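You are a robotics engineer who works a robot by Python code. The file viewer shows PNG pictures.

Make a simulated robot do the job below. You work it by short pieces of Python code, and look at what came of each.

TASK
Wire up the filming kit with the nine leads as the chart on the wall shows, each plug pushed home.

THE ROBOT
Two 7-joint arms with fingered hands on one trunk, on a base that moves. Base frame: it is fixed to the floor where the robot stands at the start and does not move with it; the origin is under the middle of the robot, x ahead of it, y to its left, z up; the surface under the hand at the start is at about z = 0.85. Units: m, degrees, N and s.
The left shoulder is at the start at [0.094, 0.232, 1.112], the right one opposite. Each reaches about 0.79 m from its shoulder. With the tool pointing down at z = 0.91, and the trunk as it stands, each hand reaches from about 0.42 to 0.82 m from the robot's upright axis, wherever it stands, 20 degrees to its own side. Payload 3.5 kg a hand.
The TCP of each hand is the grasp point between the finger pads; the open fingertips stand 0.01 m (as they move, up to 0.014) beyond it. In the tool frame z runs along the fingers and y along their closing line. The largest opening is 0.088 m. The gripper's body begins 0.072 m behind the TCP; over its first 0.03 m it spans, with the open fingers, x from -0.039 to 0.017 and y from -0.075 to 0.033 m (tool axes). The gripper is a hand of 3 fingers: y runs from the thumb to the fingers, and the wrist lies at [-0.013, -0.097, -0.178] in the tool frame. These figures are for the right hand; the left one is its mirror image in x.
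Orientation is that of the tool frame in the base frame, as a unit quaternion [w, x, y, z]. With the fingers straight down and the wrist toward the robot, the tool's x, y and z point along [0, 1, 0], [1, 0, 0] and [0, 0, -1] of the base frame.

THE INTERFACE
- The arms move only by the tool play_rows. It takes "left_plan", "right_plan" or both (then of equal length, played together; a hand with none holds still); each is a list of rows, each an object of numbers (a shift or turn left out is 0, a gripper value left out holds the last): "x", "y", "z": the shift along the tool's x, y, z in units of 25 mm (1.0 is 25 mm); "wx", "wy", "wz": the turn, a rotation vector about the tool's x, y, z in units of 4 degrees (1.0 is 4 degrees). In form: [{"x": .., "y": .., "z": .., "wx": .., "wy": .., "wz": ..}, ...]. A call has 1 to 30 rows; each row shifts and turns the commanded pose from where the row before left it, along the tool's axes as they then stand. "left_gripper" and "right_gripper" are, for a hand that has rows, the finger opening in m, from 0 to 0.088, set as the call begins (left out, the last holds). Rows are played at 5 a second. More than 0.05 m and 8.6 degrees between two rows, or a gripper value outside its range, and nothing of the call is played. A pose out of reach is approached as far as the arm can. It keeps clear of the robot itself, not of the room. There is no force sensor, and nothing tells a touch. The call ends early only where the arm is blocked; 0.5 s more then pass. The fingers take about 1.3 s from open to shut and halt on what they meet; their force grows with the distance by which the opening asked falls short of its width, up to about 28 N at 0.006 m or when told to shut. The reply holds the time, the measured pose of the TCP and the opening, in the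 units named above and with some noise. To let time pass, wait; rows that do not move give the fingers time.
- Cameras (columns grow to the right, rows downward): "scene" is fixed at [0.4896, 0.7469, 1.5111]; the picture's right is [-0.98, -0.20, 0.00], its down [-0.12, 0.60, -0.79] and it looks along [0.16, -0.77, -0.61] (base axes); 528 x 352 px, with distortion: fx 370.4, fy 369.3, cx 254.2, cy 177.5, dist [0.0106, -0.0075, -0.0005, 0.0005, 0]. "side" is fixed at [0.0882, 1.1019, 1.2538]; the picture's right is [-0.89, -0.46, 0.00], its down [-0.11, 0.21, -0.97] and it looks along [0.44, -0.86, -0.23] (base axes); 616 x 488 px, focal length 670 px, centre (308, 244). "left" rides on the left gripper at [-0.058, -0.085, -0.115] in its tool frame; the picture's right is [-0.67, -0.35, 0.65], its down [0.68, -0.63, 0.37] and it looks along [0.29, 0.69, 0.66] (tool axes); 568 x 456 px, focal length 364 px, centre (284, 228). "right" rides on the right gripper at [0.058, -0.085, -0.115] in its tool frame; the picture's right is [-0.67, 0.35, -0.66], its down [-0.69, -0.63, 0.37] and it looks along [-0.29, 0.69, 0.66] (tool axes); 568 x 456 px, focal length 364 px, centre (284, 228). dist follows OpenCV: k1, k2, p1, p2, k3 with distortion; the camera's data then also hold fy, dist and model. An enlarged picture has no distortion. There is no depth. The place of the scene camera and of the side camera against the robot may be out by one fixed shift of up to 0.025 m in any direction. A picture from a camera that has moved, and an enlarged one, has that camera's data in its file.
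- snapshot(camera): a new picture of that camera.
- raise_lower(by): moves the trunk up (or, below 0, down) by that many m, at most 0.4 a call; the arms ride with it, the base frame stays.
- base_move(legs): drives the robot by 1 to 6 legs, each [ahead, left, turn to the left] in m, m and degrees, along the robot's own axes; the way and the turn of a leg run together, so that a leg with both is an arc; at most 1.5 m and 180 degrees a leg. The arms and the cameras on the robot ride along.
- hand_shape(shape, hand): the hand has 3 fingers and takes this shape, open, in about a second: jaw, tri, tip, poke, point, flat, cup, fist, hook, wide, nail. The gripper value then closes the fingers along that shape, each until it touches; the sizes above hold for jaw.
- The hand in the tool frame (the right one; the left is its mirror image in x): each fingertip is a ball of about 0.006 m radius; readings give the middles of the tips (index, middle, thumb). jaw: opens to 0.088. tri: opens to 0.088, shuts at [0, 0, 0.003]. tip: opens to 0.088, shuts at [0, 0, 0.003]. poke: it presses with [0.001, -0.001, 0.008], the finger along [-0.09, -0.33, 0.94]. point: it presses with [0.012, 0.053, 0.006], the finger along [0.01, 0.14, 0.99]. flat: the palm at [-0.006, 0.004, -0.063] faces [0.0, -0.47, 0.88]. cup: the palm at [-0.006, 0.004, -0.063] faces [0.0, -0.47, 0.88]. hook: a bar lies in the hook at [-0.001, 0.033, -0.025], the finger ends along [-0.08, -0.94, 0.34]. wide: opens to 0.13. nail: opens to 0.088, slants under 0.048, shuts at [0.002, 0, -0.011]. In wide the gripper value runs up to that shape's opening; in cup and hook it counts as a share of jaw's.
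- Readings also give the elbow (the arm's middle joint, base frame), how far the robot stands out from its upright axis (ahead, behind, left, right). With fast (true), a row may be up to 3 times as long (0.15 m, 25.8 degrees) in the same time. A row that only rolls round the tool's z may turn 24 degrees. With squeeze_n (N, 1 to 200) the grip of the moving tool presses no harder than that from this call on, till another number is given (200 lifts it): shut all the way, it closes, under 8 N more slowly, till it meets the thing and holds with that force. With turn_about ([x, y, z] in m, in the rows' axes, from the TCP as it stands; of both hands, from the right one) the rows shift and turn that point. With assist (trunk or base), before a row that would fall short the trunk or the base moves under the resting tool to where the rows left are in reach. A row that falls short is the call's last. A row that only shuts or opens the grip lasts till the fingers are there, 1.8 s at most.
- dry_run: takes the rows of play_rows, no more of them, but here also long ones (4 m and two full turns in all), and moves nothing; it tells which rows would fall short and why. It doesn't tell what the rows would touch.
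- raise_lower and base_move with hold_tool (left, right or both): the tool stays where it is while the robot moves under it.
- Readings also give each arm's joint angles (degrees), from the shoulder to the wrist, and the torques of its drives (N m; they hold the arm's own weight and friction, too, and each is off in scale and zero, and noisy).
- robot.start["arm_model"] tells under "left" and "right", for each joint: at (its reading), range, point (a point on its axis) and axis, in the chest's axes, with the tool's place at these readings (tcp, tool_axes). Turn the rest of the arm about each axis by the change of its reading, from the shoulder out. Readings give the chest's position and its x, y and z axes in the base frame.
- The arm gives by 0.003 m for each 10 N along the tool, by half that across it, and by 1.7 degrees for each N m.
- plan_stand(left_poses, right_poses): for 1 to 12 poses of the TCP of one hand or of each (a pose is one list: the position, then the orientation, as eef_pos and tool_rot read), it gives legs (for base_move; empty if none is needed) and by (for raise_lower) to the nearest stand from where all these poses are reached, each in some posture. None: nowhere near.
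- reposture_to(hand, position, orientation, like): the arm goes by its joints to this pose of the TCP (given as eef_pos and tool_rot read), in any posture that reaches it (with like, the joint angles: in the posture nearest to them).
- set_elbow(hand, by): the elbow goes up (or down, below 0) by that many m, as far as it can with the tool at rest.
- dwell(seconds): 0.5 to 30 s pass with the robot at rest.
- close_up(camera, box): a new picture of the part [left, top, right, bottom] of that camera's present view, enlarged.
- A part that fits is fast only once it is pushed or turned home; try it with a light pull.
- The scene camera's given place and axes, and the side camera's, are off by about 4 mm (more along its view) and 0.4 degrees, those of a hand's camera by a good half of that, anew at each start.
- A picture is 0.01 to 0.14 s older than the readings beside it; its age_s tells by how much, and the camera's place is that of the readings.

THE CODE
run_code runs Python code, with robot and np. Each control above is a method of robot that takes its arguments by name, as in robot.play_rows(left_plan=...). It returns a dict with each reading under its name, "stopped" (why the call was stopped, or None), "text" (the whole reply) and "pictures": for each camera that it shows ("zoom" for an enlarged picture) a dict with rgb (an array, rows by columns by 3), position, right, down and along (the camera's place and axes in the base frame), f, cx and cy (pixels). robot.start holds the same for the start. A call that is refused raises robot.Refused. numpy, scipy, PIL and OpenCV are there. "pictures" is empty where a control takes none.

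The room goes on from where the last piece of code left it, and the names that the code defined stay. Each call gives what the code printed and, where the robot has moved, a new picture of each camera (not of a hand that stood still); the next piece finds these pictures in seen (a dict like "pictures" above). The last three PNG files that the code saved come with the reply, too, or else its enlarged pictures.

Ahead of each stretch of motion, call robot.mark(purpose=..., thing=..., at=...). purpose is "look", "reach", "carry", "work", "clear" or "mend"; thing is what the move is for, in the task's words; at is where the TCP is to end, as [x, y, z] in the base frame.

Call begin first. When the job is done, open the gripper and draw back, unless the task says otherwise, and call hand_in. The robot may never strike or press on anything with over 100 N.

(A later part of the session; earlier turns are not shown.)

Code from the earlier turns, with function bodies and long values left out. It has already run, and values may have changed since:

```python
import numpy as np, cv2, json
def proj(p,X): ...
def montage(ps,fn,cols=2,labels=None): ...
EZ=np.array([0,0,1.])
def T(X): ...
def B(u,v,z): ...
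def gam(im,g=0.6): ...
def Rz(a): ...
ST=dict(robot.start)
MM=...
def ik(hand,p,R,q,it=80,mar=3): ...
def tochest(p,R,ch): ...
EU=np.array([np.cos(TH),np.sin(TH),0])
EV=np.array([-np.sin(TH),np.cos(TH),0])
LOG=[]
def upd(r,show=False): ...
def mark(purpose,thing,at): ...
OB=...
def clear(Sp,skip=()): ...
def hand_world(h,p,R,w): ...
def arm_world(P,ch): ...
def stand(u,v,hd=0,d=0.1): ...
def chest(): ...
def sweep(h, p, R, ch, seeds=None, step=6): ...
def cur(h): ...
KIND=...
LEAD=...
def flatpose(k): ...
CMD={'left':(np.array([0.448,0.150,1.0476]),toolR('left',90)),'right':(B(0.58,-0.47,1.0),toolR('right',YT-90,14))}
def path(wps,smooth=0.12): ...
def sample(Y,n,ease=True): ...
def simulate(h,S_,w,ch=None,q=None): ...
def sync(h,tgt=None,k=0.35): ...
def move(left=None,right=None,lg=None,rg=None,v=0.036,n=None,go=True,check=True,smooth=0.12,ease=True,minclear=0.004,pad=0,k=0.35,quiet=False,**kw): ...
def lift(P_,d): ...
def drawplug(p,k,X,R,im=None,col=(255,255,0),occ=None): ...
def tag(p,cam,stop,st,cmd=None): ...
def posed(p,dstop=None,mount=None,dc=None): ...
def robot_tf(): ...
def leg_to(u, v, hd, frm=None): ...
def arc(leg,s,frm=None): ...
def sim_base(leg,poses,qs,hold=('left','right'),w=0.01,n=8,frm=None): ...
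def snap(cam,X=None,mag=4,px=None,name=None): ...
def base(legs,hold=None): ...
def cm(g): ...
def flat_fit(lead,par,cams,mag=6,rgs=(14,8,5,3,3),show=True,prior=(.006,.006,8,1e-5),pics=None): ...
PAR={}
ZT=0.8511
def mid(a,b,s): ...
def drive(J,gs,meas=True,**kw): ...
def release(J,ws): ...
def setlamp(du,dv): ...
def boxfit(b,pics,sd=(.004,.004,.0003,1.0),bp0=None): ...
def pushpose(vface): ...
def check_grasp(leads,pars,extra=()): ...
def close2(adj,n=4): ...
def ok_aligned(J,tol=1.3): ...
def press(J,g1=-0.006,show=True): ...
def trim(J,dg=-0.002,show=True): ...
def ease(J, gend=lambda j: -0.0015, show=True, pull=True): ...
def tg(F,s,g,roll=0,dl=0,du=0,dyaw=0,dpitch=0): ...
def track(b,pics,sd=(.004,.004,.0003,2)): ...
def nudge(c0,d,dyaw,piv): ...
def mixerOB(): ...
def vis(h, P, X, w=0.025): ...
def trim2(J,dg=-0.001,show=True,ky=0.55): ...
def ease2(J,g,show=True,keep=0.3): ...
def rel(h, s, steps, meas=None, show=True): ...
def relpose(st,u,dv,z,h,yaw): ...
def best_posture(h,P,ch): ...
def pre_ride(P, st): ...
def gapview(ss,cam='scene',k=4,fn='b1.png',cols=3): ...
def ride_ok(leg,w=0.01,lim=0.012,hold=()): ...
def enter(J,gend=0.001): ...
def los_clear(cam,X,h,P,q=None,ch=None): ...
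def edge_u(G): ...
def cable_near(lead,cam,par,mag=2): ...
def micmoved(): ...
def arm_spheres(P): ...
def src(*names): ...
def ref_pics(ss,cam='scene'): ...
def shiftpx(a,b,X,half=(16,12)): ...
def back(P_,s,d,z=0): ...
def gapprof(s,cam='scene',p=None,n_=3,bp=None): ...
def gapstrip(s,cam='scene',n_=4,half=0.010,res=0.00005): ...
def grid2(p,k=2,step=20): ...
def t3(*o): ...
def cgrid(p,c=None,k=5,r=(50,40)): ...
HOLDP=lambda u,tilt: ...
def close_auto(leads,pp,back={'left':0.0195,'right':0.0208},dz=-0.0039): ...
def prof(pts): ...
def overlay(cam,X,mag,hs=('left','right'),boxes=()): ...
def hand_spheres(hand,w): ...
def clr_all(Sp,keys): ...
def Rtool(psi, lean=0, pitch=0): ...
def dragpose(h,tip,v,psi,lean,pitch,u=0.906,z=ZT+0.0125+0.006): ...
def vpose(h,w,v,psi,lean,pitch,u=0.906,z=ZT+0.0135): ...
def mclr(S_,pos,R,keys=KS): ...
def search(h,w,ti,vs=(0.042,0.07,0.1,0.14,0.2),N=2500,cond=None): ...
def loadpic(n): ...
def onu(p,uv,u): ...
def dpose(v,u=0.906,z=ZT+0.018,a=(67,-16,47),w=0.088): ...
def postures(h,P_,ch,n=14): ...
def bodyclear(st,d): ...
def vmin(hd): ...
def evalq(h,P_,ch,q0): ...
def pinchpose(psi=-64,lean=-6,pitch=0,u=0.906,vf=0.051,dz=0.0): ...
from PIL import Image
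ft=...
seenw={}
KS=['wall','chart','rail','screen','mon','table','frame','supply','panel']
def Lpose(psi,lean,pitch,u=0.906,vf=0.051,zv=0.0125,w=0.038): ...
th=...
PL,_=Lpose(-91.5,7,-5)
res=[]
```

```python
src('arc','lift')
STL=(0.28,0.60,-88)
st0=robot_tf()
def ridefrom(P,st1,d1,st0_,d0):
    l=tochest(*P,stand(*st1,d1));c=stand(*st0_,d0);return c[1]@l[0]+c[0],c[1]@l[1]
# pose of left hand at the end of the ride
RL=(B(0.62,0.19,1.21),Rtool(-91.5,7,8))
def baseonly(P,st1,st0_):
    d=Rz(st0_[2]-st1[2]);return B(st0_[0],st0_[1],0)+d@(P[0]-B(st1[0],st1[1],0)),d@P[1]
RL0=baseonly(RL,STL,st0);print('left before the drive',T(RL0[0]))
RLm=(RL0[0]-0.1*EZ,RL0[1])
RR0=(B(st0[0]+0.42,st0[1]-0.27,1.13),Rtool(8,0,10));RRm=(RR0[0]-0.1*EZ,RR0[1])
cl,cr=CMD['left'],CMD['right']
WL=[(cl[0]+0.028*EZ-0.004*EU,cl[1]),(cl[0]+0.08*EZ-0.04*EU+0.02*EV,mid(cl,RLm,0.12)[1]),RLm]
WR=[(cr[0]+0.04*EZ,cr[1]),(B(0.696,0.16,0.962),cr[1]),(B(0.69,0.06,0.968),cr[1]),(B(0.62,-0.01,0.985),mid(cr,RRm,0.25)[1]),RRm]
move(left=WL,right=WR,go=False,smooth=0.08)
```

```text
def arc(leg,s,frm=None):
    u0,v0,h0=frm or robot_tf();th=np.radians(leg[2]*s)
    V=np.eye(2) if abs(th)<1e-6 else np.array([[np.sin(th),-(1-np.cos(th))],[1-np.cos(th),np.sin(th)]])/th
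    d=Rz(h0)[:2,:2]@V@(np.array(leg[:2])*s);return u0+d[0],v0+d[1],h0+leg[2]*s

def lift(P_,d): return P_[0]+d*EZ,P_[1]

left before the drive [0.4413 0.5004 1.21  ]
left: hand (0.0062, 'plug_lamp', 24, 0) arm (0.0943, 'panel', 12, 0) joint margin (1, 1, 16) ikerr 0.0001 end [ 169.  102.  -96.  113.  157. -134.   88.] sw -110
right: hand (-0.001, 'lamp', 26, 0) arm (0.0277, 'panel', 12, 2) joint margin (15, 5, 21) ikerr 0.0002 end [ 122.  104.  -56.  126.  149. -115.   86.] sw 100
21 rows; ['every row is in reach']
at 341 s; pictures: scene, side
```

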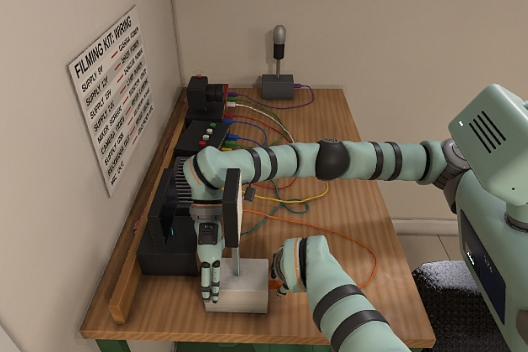

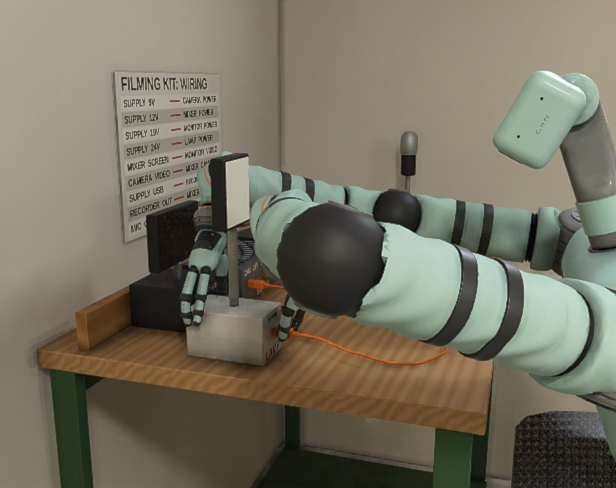

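```python
def simq(h,wps,q,ch,w=0.03,n=24,smooth=0.08,skip0=0):
    S_=sample(path(wps,smooth)[0],n);t=simulate(h,S_[skip0:],w,ch,q)[0];print(' ',t);q=np.array(q)
    for p,R in S_: q=ik(h,*tochest(p,R,ch),q,mar=1)[0]
    return q
for (uu,vv,zz,pt) in((0.60,0.08,1.21,-35),(0.64,0.08,1.21,-35),(0.52,0.08,1.12,-35),(0.56,0.05,1.2,-45)):
    RL=(B(uu,vv,zz),Rtool(-91.5,7,pt));RL0=baseonly(RL,STL,st0);RLm=(RL0[0]-0.1*EZ,RL0[1]);print(T(RLm[0]))
    WL=[(cl[0]+0.028*EZ-0.004*EU,cl[1]),(cl[0]+0.08*EZ-0.03*EU+0.04*EV,mid(cl,RLm,0.12)[1]),RLm]
    q=simq('left',[cl]+WL,ST['left_joint angles'],chest())
    chL=stand(*STL,0)
    q=simq('left',[RL,(B(0.80,0.06,1.15),mid(RL,PL,0.6)[1]),lift(PL,0.13),PL],q,chL,0.052)
RR0=(B(st0[0]+0.50,st0[1]-0.27,1.13),Rtool(8,0,-25));RRm=(RR0[0]-0.1*EZ,RR0[1])
WR=[(cr[0]+0.04*EZ,cr[1]),(B(0.696,0.16,0.962),cr[1]),(B(0.69,0.06,0.968),cr[1]),(B(0.63,-0.02,0.985),mid(cr,RRm,0.25)[1]),RRm]
simq('right',[cr]+WR,ST['right_joint angles'],chest(),0.088,skip0=3)
```

```text
[0.5504 0.476  1.11  ]
  left: hand (0.0071, 'lamp', 0, 0) arm (0.0943, 'panel', 12, 0) joint margin (13, 4, 17) ikerr 0.0002 end [150. 112. -89. 130.  91. -76.  71.] sw -102
  left: hand (-0.0004, 'rail', 20, 24) arm (0.0172, 'wall', 12, 20) joint margin (15, 5, 24) ikerr 0.0001 end [  90.   90. -111.   64.  149.  -27.  -33.] sw -51
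[0.552 0.516 1.11 ]
  left: hand (0.0071, 'lamp', 0, 0) arm (0.0943, 'panel', 12, 0) joint margin (15, 4, 15) ikerr 0.0002 end [147. 117. -88. 127.  93. -71.  61.] sw -108
  left: hand (-0.0004, 'rail', 20, 24) arm (0.0172, 'wall', 12, 19) joint margin (15, 5, 24) ikerr 0.0001 end [  90.   90. -111.   64.  149.  -27.  -33.] sw -51
[0.5472 0.3961 1.02  ]
  left: hand (0.0071, 'lamp', 0, 0) arm (0.0943, 'panel', 12, 0) joint margin (1, 1, 21) ikerr 0.0055 end [ 169.   98. -124.  143.   69.  -77.  103.] sw -74
  left: hand (-0.0004, 'rail', 20, 24) arm (0.0179, 'wall', 12, 23) joint margin (2, 5, 24) ikerr 0.0002 end [  99.   88. -125.   64.  162.  -24.  -42.] sw -44
[0.5788 0.4348 1.1   ]
  left: hand (0.0071, 'lamp', 0, 0) arm (0.0943, 'panel', 12, 0) joint margin (9, 4, 19) ikerr 0.0001 end [143. 106. -90. 135.  68. -70.  87.] sw -90
  left: hand (-0.0004, 'rail', 20, 24) arm (0.0172, 'wall', 12, 20) joint margin (15, 5, 24) ikerr 0.0002 end [  90.   90. -111.   64.  149.  -27.  -33.] sw -51
  right: hand (0.0113, 'panel', 36, 0) arm (0.0446, 'panel', 12, 0) joint margin (6, 4, 21) ikerr 0.0001 end [ 88. 117. -35. 138.  97. -64.  76.] sw 88
at 341 s; pictures: none, as the robot has not moved
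```

```python
def tabdist(st):
    u,v,hd=st;d=np.array([max(0.293-u,0),-max(v-0.299,0)]);n=np.linalg.norm(d);a=np.radians((np.degrees(np.arctan2(d[1],d[0]))-hd)%90)
    return n-(0.262+0.046*min(1,np.sin(2*a)/np.sin(np.radians(40))))
def legs_of(sts,frm=None):
    frm=frm or robot_tf();out=[]
    for s in sts: out.append(leg_to(*s,frm=frm));frm=s
    return out
def legcheck(sts,frm=None):
    frm=frm or robot_tf()
    for s in sts:
        l=leg_to(*s,frm=frm);print(np.round(l,3),[round(tabdist(arc(l,t,frm)),3) for t in np.linspace(0,1,11)]);frm=s
STL=(0.29,0.60,-90)
for m_ in((-0.03,0.55,-40),(-0.02,0.62,-50),(0.02,0.66,-62)): legcheck([m_,STL])
RL=(B(0.73,0.10,1.20),Rtool(-91.5,7,-25));RL0=baseonly(RL,STL,st0);RLm=(RL0[0]-0.1*EZ,RL0[1]);print(T(RLm[0]))
WL=[(cl[0]+0.028*EZ-0.004*EU,cl[1]),(cl[0]+0.075*EZ-0.03*EU+0.05*EV,mid(cl,RLm,0.1)[1]),RLm]
q=simq('left',[cl]+WL,ST['left_joint angles'],chest())
q=simq('left',[RL,(B(0.86,0.05,1.13),mid(RL,PL,0.8)[1]),lift(PL,0.13),PL],q,stand(*STL,0),0.052)
RR0=(B(st0[0]+0.55,st0[1]-0.30,1.13),Rtool(25,0,-22));RRm=(RR0[0]-0.1*EZ,RR0[1])
WR=[(cr[0]+0.04*EZ,cr[1]),(B(0.696,0.16,0.962),cr[1]),(B(0.69,0.06,0.968),cr[1]),(B(0.64,-0.02,0.985),mid(cr,RRm,0.3)[1]),RRm]
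simq('right',[cr]+WR,ST['right_joint angles'],chest(),0.088,skip0=3)
S_=sample(path([cr]+WR,0.08)[0],22)
for P in S_[:14]: print(T(P[0]).round(3),clear(hand_world('right',*P,0.088),('table',)))
```

```text
[ -0.177   0.34  -39.7  ] [np.float64(0.012), np.float64(0.019), np.float64(0.023), np.float64(0.025), np.float64(0.035), np.float64(0.051), np.float64(0.068), np.float64(0.086), np.float64(0.105), np.float64(0.123), np.float64(0.142)]
[  0.093   0.321 -50.   ] [np.float64(0.142), np.float64(0.13), np.float64(0.118), np.float64(0.106), np.float64(0.095), np.float64(0.084), np.float64(0.073), np.float64(0.063), np.float64(0.053), np.float64(0.045), np.float64(0.038)]
[ -0.23    0.397 -49.7  ] [np.float64(0.012), np.float64(0.021), np.float64(0.026), np.float64(0.031), np.float64(0.05), np.float64(0.07), np.float64(0.091), np.float64(0.112), np.float64(0.134), np.float64(0.155), np.float64(0.176)]
[  0.127   0.29  -40.   ] [np.float64(0.176), np.float64(0.16), np.float64(0.144), np.float64(0.129), np.float64(0.113), np.float64(0.099), np.float64(0.085), np.float64(0.071), np.float64(0.059), np.float64(0.048), np.float64(0.038)]
[ -0.26    0.435 -61.7  ] [np.float64(0.012), np.float64(0.02), np.float64(0.024), np.float64(0.032), np.float64(0.051), np.float64(0.071), np.float64(0.091), np.float64(0.111), np.float64(0.13), np.float64(0.15), np.float64(0.168)]
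[  0.125   0.25  -28.   ] [np.float64(0.168), np.float64(0.152), np.float64(0.137), np.float64(0.122), np.float64(0.107), np.float64(0.093), np.float64(0.08), np.float64(0.068), np.float64(0.056), np.float64(0.046), np.float64(0.038)]
[0.5203 0.6145 1.1   ]
  left: hand (0.0071, 'lamp', 0, 0) arm (0.0943, 'panel', 12, 0) joint margin (18, 4, 13) ikerr 0.0001 end [145. 125. -84. 116. 111. -80.  41.] sw -121
  left: hand (-0.0004, 'rail', 20, 24) arm (0.0162, 'wall', 12, 18) joint margin (18, 5, 24) ikerr 0.0001 end [  91.   94. -113.   68.  146.  -24.  -30.] sw -50
  right: hand (0.0109, 'panel', 36, 0) arm (0.0369, 'panel', 12, 0) joint margin (17, 5, 5) ikerr 0.0001 end [ 80. 114. -35. 118. 119. -50.  28.] sw 91
[0.694 0.214 0.911] (-0.0003, 'lamp', 27)
[0.694 0.214 0.92 ] (0.0035, 'lamp', 26)
[0.694 0.214 0.938] (0.0103, 'panel', 47)
[0.694 0.199 0.954] (0.0112, 'panel', 36)
[0.696 0.17  0.96 ] (0.012, 'panel', 35)
[0.695 0.14  0.963] (0.0145, 'panel', 35)
[0.693 0.11  0.965] (0.0322, 'panel', 21)
[0.691 0.08  0.967] (0.0413, 'supply', 24)
[0.686 0.053 0.969] (0.0476, 'supply', 24)
[0.673 0.033 0.974] (0.0618, 'supply', 24)
[0.66  0.013 0.978] (0.0665, 'supply', 0)
[ 0.648 -0.007  0.982] (0.0707, 'supply', 0)
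[ 0.637 -0.024  0.987] (0.0796, 'supply', 0)
[ 0.629 -0.035  0.992] (0.0874, 'supply', 0)
at 341 s; pictures: none, as the robot has not moved
```

```python
mark('clear','orange lead and lamp',RLm[0])
r=move(left=WL,right=WR,lg=0.052,smooth=0.08,minclear=-0.002,n=24)
```

```text
left: hand (0.0066, 'lamp', 0, 0) arm (0.0943, 'panel', 12, 0) joint margin (18, 4, 13) ikerr 0.0001 end [145. 125. -84. 116. 111. -80.  41.] sw -121
right: hand (-0.001, 'lamp', 26, 0) arm (0.0274, 'panel', 12, 2) joint margin (17, 5, 8) ikerr 0.0002 end [ 79. 114. -35. 118. 119. -50.  28.] sw 91
24 rows; ['every row is in reach']
left at [0.5216 0.6133 1.097 ] err mm [ 1.3 -1.2 -3. ] deg 0.33 w 0.05 q [143.7, 124.8, -81.3, 115.0, 112.9, -80.6, 41.2] elbow [0.1439 0.7011 1.0461]
right at [ 0.5687 -0.1235  1.0286] err mm [ 0.8 -0.7 -1.4] deg 0.15 w 0.0863 q [81.9, 113.9, -35.6, 117.4, 120.6, -51.3, 27.8] elbow [ 0.1872 -0.341   1.0852]
at 347 s; pictures: scene, right, left, side
```

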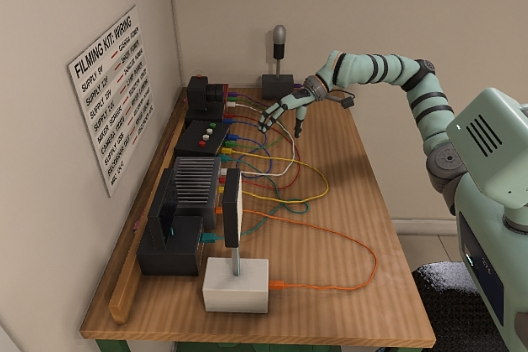

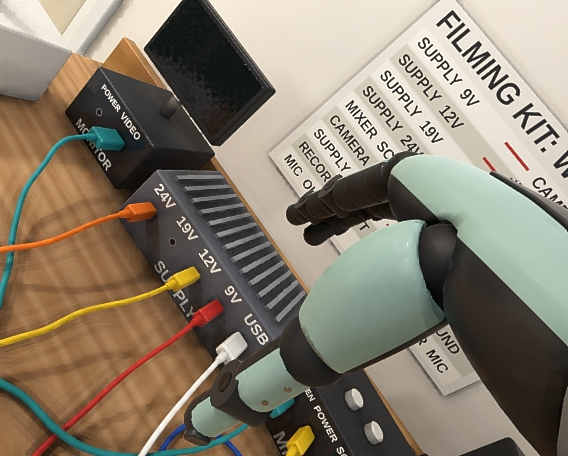

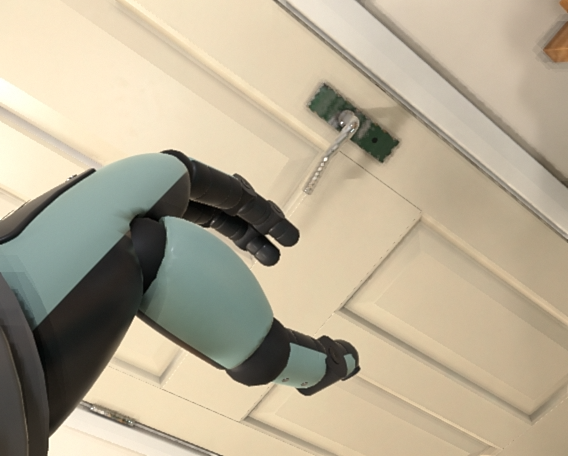

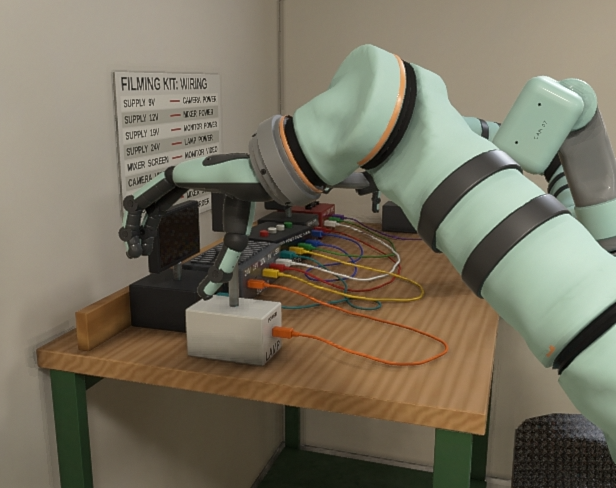

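```python
pA=snap('scene',B(0.906,0.03,0.86),6);pB=snap('scene',B(0.88,0.2,0.9),3);pC=tag(robot.snapshot(camera='left')['pictures']['left'],'left',len(LOG),ST);pD=tag(robot.snapshot(camera='right')['pictures']['right'],'right',len(LOG),ST)
DOOR1=pC;MON1=pD
im=drawplug(posed(pA),'dc' if False else KIND['dc'],*flatpose(KIND['dc'])([0.9059,0.0509,90.5,0]))
montage([cv2.resize(gam(pA['rgb']) if 0 else pA['rgb'],None,fx=1.6,fy=1.6),cv2.resize(im,None,fx=1.6,fy=1.6)],'a1.png',2)
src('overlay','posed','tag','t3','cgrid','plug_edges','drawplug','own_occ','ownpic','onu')
```

```text
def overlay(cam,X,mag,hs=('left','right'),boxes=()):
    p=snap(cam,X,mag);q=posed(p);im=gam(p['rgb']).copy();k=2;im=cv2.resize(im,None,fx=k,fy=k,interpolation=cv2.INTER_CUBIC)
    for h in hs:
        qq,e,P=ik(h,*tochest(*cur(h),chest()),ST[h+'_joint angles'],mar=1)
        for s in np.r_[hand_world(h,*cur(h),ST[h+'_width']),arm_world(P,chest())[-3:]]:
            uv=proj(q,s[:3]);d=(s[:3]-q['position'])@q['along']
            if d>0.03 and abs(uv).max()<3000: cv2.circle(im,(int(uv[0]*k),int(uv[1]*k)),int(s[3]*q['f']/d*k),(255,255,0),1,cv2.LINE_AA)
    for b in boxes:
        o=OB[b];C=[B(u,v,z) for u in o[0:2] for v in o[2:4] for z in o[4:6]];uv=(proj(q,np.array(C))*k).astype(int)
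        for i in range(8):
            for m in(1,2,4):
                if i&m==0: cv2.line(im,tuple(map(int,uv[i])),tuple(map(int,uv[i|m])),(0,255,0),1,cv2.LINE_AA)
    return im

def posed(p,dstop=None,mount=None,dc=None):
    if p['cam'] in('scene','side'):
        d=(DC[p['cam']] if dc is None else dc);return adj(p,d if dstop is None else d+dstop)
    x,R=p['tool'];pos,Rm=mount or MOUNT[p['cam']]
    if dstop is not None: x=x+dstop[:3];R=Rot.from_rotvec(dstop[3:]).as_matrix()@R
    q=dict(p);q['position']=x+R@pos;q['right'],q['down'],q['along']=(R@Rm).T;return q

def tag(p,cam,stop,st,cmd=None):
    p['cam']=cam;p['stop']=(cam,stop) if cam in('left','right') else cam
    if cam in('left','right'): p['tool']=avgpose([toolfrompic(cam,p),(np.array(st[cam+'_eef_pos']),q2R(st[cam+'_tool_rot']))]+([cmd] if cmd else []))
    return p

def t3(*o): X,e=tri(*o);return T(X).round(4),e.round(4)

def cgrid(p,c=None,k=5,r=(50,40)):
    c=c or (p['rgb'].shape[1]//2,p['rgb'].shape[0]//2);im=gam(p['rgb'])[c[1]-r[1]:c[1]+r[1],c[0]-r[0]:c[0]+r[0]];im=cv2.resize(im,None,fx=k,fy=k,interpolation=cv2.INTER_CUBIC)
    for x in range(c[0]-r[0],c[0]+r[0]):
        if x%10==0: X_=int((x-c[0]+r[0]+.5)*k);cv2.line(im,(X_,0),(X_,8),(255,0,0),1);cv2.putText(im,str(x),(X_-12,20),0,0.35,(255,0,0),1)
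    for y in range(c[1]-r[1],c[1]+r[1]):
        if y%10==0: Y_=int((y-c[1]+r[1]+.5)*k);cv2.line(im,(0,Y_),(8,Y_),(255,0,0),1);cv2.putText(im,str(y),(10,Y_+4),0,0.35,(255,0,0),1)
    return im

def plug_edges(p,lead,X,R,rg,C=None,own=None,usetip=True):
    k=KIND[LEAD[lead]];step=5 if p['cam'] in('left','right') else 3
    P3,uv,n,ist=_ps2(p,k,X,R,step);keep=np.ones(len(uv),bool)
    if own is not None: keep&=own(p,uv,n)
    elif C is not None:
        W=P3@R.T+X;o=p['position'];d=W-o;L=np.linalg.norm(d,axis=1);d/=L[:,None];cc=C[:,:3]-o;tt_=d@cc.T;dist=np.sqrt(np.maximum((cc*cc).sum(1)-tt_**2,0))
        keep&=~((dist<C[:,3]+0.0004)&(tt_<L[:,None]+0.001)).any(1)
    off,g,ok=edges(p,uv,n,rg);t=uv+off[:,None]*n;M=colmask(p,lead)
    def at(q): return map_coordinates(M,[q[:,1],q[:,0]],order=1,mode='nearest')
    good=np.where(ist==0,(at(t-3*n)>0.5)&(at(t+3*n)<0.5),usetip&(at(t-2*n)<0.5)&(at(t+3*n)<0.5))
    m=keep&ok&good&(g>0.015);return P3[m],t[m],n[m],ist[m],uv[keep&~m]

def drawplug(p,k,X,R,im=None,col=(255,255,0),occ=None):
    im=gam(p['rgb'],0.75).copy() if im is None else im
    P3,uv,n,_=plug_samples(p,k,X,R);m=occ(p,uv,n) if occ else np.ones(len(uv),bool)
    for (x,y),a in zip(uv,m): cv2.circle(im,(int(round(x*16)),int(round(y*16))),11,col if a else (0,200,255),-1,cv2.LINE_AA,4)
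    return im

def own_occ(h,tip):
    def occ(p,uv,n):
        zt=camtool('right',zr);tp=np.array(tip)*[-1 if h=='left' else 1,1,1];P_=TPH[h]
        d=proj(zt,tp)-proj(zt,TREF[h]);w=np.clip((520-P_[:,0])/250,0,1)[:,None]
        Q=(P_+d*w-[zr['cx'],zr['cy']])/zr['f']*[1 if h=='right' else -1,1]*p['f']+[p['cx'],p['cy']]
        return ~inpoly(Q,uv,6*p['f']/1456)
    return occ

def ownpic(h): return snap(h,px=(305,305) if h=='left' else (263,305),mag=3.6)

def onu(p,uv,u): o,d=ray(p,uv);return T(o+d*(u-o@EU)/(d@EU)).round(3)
at 347 s; pictures: a1.png
```

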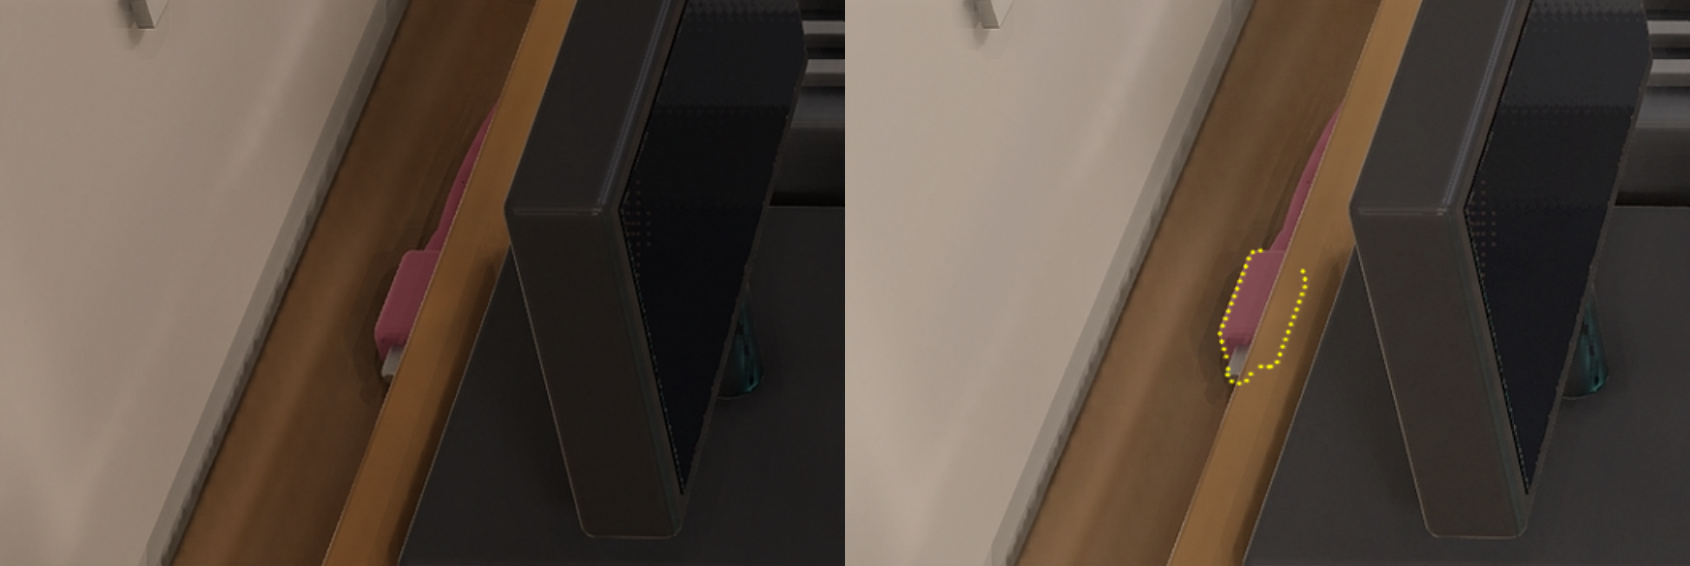

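```python
mark('reach','pink lead',PL[0])
r=upd(robot.raise_lower(by=0.1));TRD=0.0
for h in('left','right'): sync(h);print(h,T(cur(h)[0]),ST[h+'_joint angles'],T(ST[h+'_elbow']))
print(ST['chest position'],stand(*robot_tf(),0)[0],ST['stands out'],ST['trunk travel left (down, up)'])
MID=(-0.03,0.55,-40)
LG=legs_of([MID,STL]);print(LG)
o=sim_base(LG[0],{h:CMD[h] for h in CMD},{h:ST[h+'_joint angles'] for h in CMD},hold=(),w=0.06,n=12)
o=sim_base(LG[1],{h:o[h][1] for h in CMD},{h:o[h][0] for h in CMD},hold=(),w=0.06,n=12,frm=MID)
```

```text
left [0.5226 0.612  1.1954] [78.8, 120.5, -43.2, 109.7, 110.1, -57.7, 36.4] [0.095  0.6882 1.224 ]
right [ 0.572  -0.1226  1.1267] [64.4, 94.6, -25.6, 109.5, 109.8, -60.3, 31.5] [ 0.2051 -0.344   1.1526]
[0.0257, 0.1827, 1.0968] [0.0242 0.1833 1.0944] [0.61, 0.261, 0.583, 0.584] [-0.178, 0.277]
[[-0.17699161051631046, 0.3402974979709995, -39.7], [0.0928404569161763, 0.321246268407498, -50.0]]
 base: left hand (0.2603, 'frame', 2) arm (0.295, 'table', 0) margin (28, 2) ikerr 0.0001 [ 79. 119. -42. 109. 109. -59.  38.] sw -88 end [0.636  0.5623 1.1954]
 base: right hand (0.2335, 'supply', 0) arm (0.2397, 'table', 2) margin (36, 4) ikerr 0.0000 [ 65.  93. -26. 108. 110. -61.  31.] sw 99 end [ 0.2049 -0.0345  1.1267]
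 base: left hand (0.0739, 'panel', 24) arm (0.0669, 'frame', 5) margin (28, 2) ikerr 0.0001 [ 79. 119. -42. 109. 109. -59.  38.] sw -88 end [0.7275 0.0977 1.1954]
 base: right hand (0.4445, 'panel', 14) arm (0.3622, 'table', 0) margin (36, 4) ikerr 0.0000 [ 65.  93. -26. 108. 110. -61.  31.] sw 99 end [-0.0068  0.0444  1.1267]
at 348 s; pictures: scene, right, left, side
```

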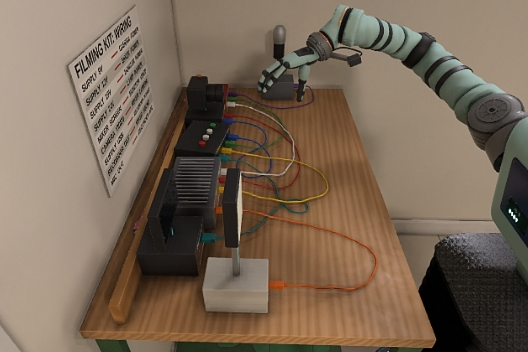

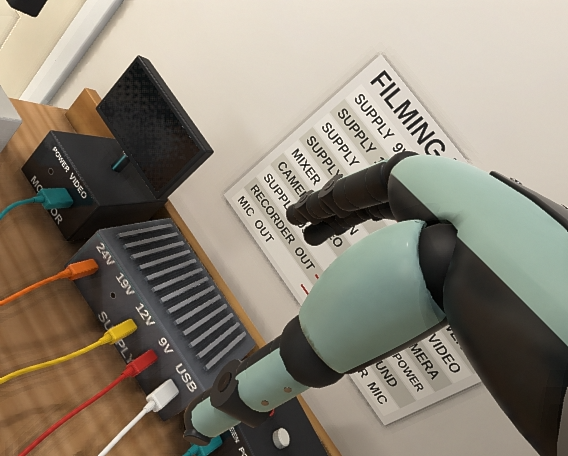

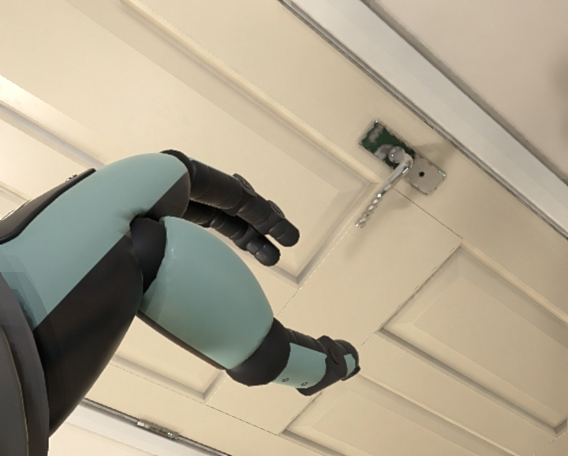

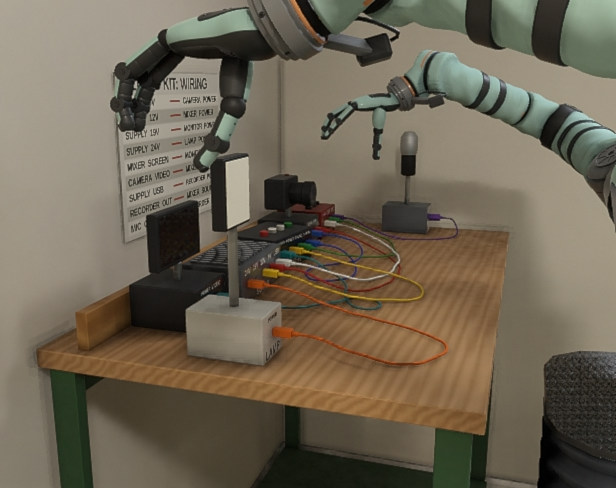

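```python
x,R=cur('left')
im1=overlay('side',x+R@np.array([0,-0.03,-0.08]),1.6,hs=('left',))
im2=overlay('side',x+R@np.array([-0.058,-0.095,-0.125]),5,hs=('left',))
Image.fromarray(im1).save('a1.png');Image.fromarray(im2).save('a2.png')
DOOR2=tag(robot.snapshot(camera='left')['pictures']['left'],'left',len(LOG),ST)
print('view dir in tool axes',R.T@(x-posed(snap('side',x,2))['position']))
```

```text
view dir in tool axes [-0.4489  0.2504  0.1061]
at 348 s; pictures: a1.png, a2.png
```

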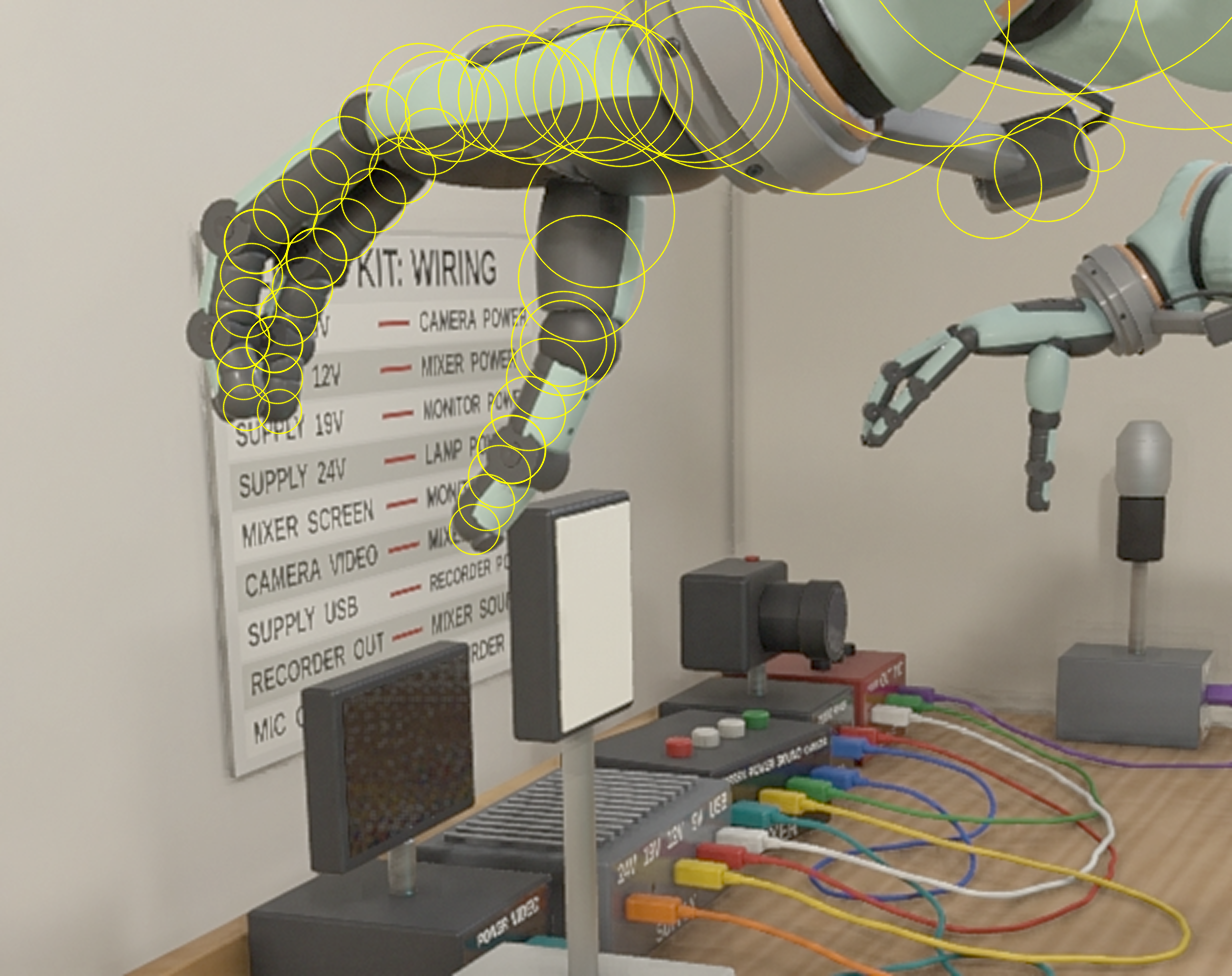

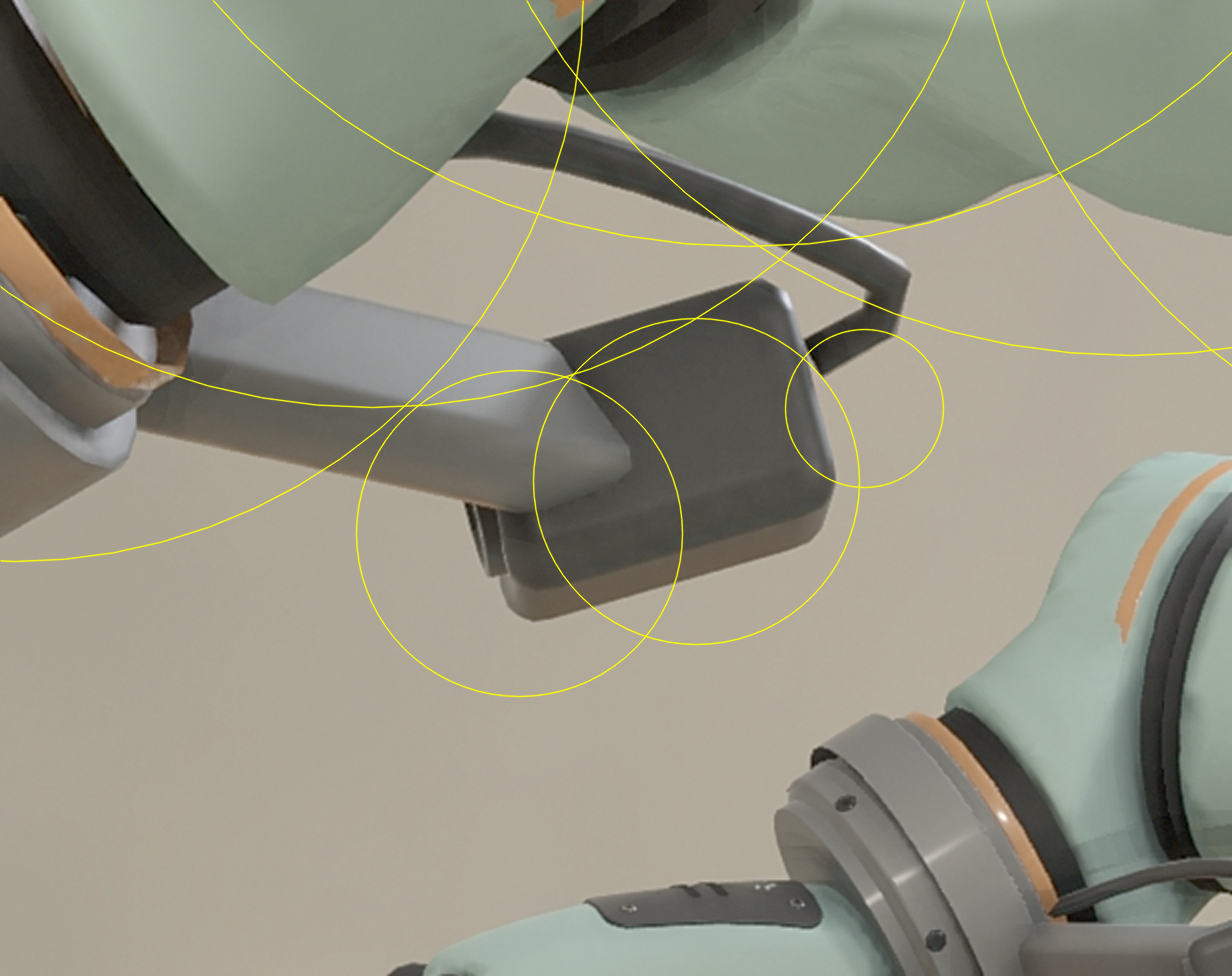

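```python
mark('reach','pink lead',RL[0])
r=base(LG)
for h in('left','right'): print(h,T(cur(h)[0]),ST[h+'_joint angles'],T(ST[h+'_elbow']))
```

```text
stand [  0.2884   0.5955 -90.4   ] stands out [0.609, 0.256, 0.584, 0.584]
left [0.7259 0.0911 1.1977] [79.0, 120.7, -43.2, 109.7, 110.3, -57.7, 36.3] [0.7973 0.5169 1.2251]
right [-0.0118  0.0418  1.1294] [64.5, 94.7, -25.6, 109.6, 109.9, -60.3, 31.5] [-0.2332  0.4092  1.1528]
at 354 s; pictures: scene, right, left, side
```

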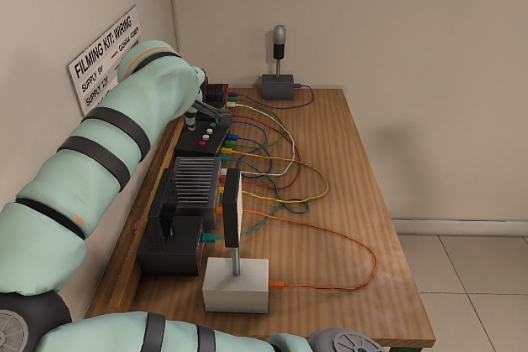

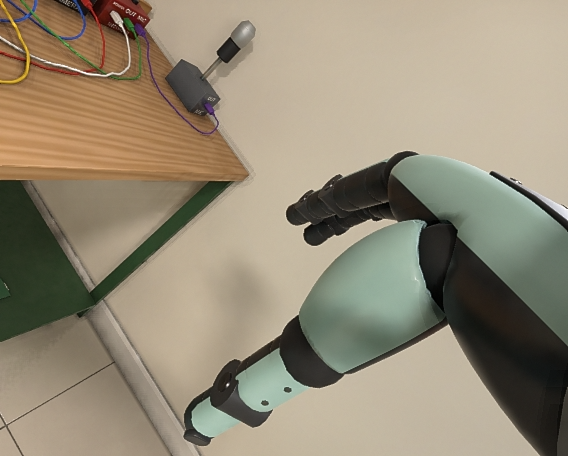

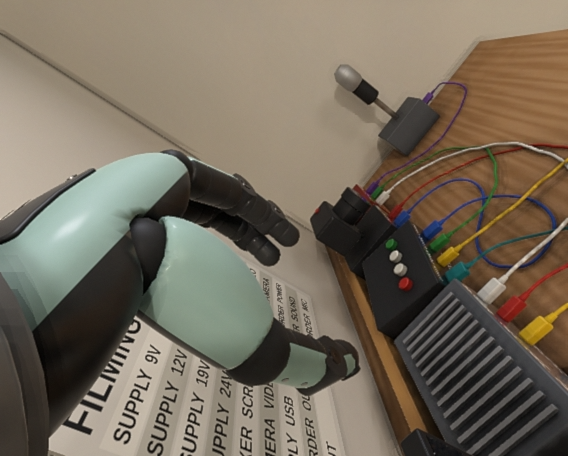

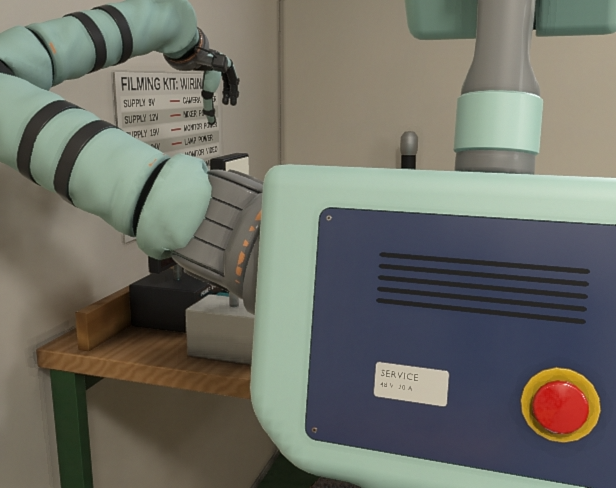

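```python
A0=(PL[0]+0.14*EZ-0.008*EU,PL[1])
mark('reach','pink plug',A0[0])
W=[(B(0.86,0.05,1.11),mid(CMD['left'],PL,0.8)[1]),A0]
r=move(left=W,n=16,pad=1)
print(ST['stands out'],robot_tf())
```

```text
left: hand (0.0123, 'wall', 49, 16) arm (0.0227, 'wall', 12, 16) joint margin (27, 2, 0) ikerr 0.0001 end [ 66. 102. -57.  71. 123. -56.  -2.] sw -79
16 rows; ['every row is in reach']
left at [0.8973 0.0395 1.0052] err mm [ 0.8 -2.   0.1] deg 0.29 w 0.05 q [63.6, 101.9, -53.7, 71.5, 123.4, -57.0, -1.5] elbow [0.8059 0.4302 1.1652]
[0.609, 0.256, 0.654, 0.584] (np.float64(0.28833023512526373), np.float64(0.595532581403075), -90.39999999999999)
at 357 s; pictures: scene, left, side
```

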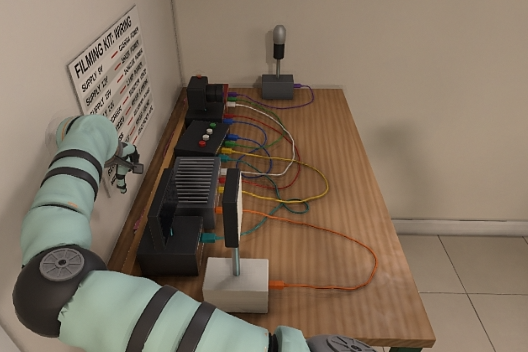

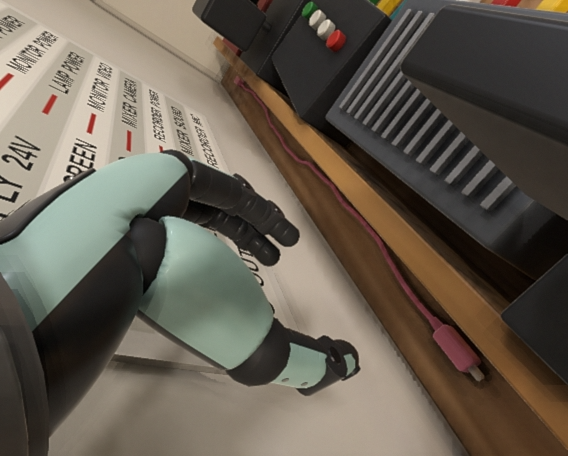

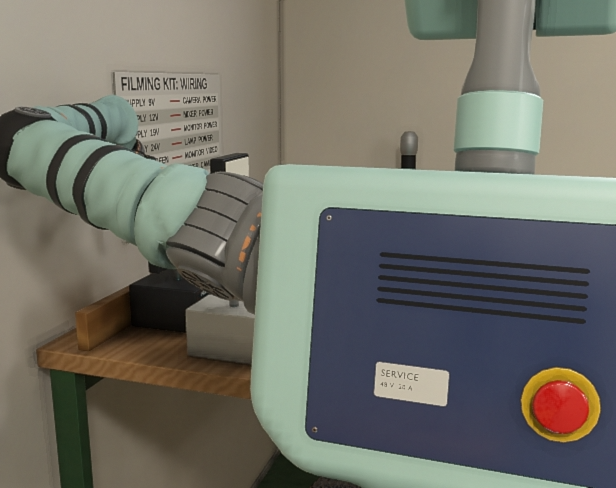

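```python
p,ims=flat_fit('pink',PAR['pinkL'],['left'])
full=tag(robot.snapshot(camera='left')['pictures']['left'],'left',len(LOG),ST);SL1=full
def drawlines(p,segs,k=2):
    q=posed(p);im=cv2.resize(gam(p['rgb']),None,fx=k,fy=k,interpolation=cv2.INTER_CUBIC)
    for a,b,col in segs:
        X=np.array([B(*(np.array(a)*(1-s)+np.array(b)*s)) for s in np.linspace(0,1,60)]);X=X[(X-q['position'])@q['along']>0.02]
        if len(X)<2: continue
        for x,y in (proj(q,X)+0.5)*k-0.5:
            if abs(x)<5000 and abs(y)<5000: cv2.circle(im,(int(round(x*16)),int(round(y*16))),20,col,-1,cv2.LINE_AA,4)
    return im
G_=(0,255,0);Y_=(255,255,0);C_=(0,255,255)
SEG=[((0.8808,-0.3,0.911),(0.8808,0.15,0.911),G_),((0.860,-0.3,0.911),(0.860,0.15,0.911),G_),((0.943,-0.3,ZT),(0.943,0.15,ZT),Y_),((0.8108,0.044,1.044),(0.8108,0.12,1.044),C_),((0.8108,0.044,1.044),(0.8108,0.044,0.952),C_),((0.8108,0.044,0.952),(0.8108,0.12,0.952),C_),((0.945,0.046,0.956),(0.945,0.046,1.1),Y_),((0.945,0.046,0.956),(0.945,-0.37,0.956),Y_),((0.861,0.063,0.923),(0.861,0.169,0.923),C_)]
Image.fromarray(drawlines(full,SEG,2.5)).save('a1.png');Image.fromarray(cv2.resize(ims[0],None,fx=1.6,fy=1.6)).save('a2.png')
```

```text
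pink [ 0.9055  0.0512 90.4939] [50]
at 357 s; pictures: a1.png, a2.png
```

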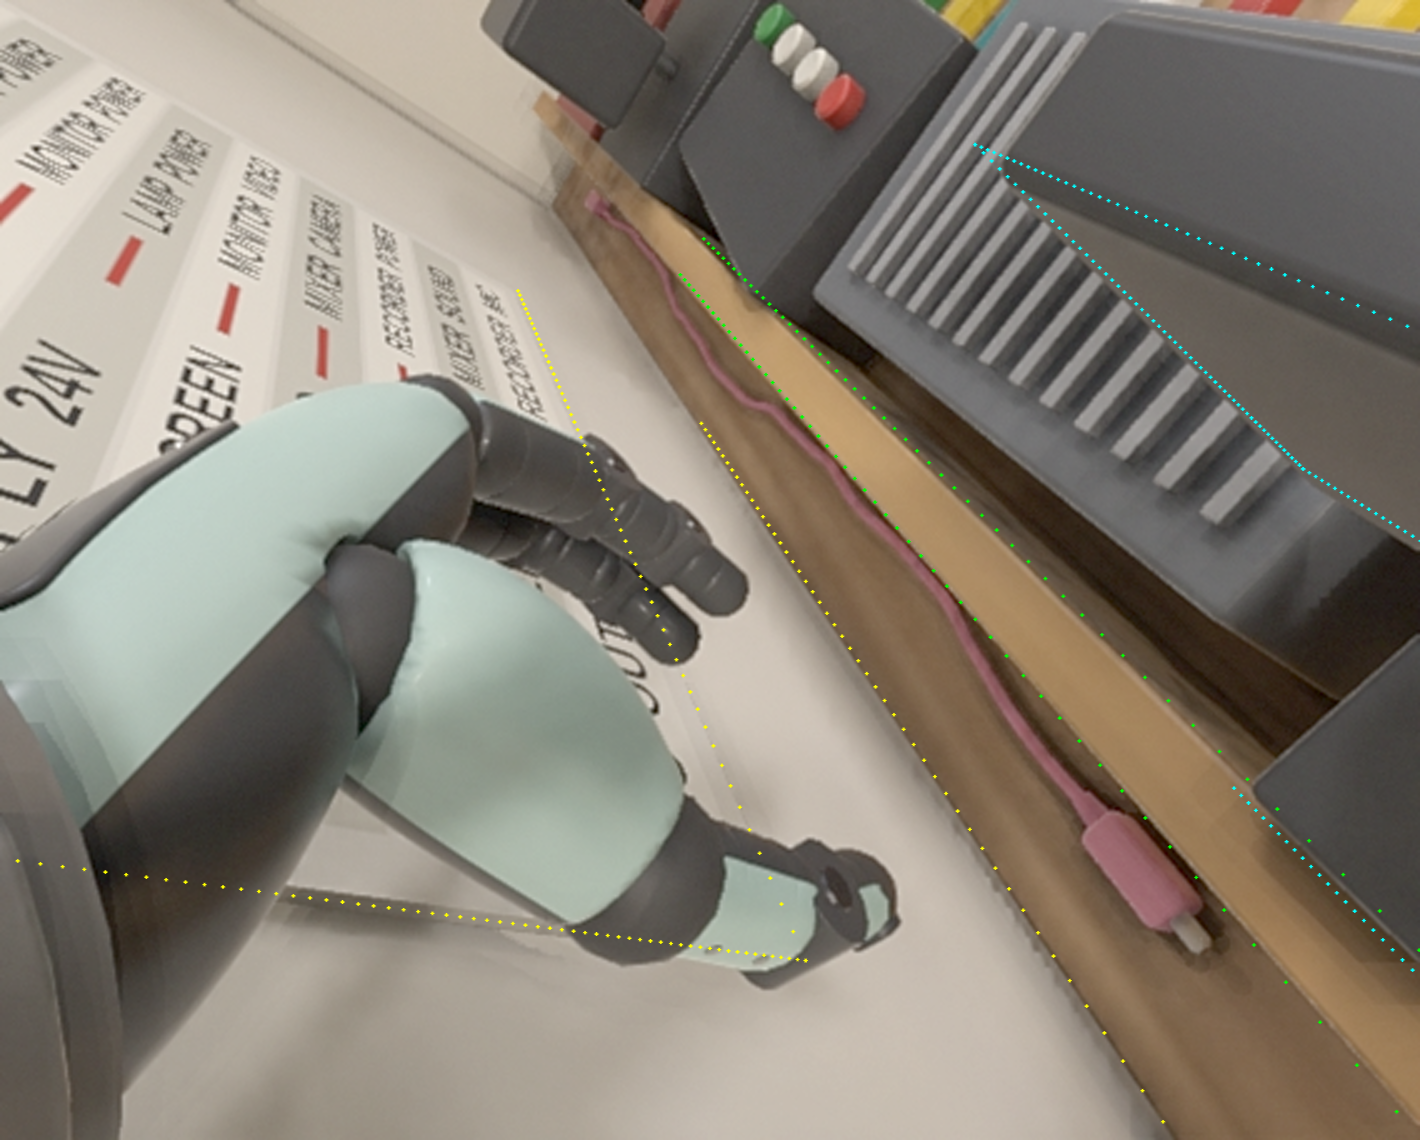

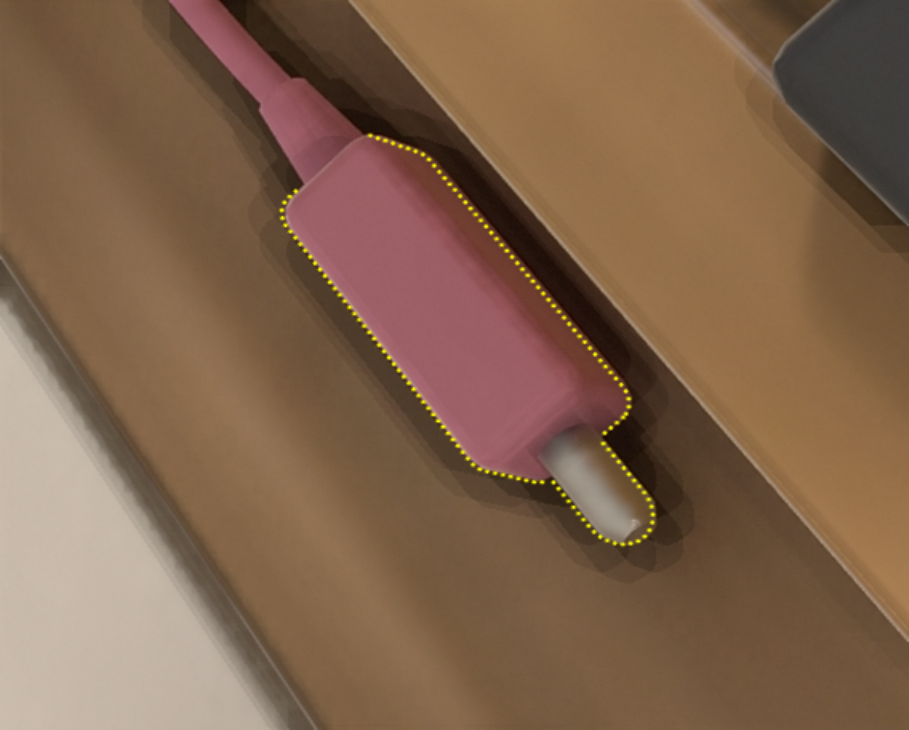

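```python
PAR['pinkL']=p;OB['rail'][3-2]=0.8800
PL,th=Lpose(-91.5,7.5,-5,u=0.9056,vf=0.0512,zv=0.0128);print(th,T(PL[0]),clr_all(hand_world('left',*PL,0.052),KS))
mark('reach','pink plug',PL[0])
r=move(left=[(PL[0]+0.12*EZ-0.001*EU,PL[1]),lift(PL,0.062)],n=8,pad=1,minclear=0.003,smooth=0.05)
def umax():
    u,v,hd=robot_tf();return u+ST['stands out'][2]+np.radians(hd+90)*(v-T(cur('left')[0])[1]-0.11)
print(ST['stands out'],umax())
full=tag(robot.snapshot(camera='left')['pictures']['left'],'left',len(LOG),ST);SL2=full
Image.fromarray(drawlines(full,SEG,2)).save('a1.png')
print('camera at',T(posed(full)['position']))
```

```text
Traceback (most recent call last):
  File "code304", line 1, in <module>
    PAR['pinkL']=p;OB['rail'][3-2]=0.8800
                   ~~~~~~~~~~^^^^^
TypeError: 'tuple' object does not support item assignment
at 357 s; pictures: none, as the robot has not moved
```

```python
o=list(OB['rail']);o[1]=0.8800;OB['rail']=tuple(o)
PL,th=Lpose(-91.5,7.5,-5,u=0.9056,vf=0.0512,zv=0.0128);print(th,T(PL[0]),clr_all(hand_world('left',*PL,0.052),KS))
mark('reach','pink plug',PL[0])
r=move(left=[(PL[0]+0.12*EZ-0.001*EU,PL[1]),lift(PL,0.062)],n=8,pad=1,minclear=0.003,smooth=0.05)
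def umax():
    u,v,hd=robot_tf();return u+ST['stands out'][2]+np.radians(hd+90)*(v-T(cur('left')[0])[1]-0.11)
print(ST['stands out'],umax())
full=tag(robot.snapshot(camera='left')['pictures']['left'],'left',len(LOG),ST);SL2=full
Image.fromarray(drawlines(full,SEG,2)).save('a1.png')
print('camera at',T(posed(full)['position']))
```

```text
[-0.0002 -0.0002  0.0092] [0.9041 0.0417 0.8654] {'wall': (0.0062, 49), 'chart': (0.027, 44), 'rail': (-0.0004, 20), 'screen': (0.0048, 51), 'mon': (0.0203, 34), 'table': (0.0017, 24), 'frame': (0.1929, 49), 'supply': (0.0348, 35), 'panel': (0.1662, 51)}
left: hand (0.0048, 'screen', 51, 7) arm (0.0168, 'wall', 12, 8) joint margin (41, 5, 0) ikerr 0.0001 end [ 55.  99. -57.  71. 122. -43.  -8.] sw -71
8 rows; ['every row is in reach']
left at [0.9014 0.042  0.9292] err mm [-2.6  0.3  1.8] deg 0.16 w 0.05 q [54.5, 99.5, -55.8, 72.6, 121.5, -43.2, -7.4] elbow [0.8144 0.4273 1.1457]
[0.609, 0.256, 0.658, 0.584] 0.9432336319624978
camera at [0.8328 0.1405 1.0296]
at 359 s; pictures: scene, left, side, a1.png
```

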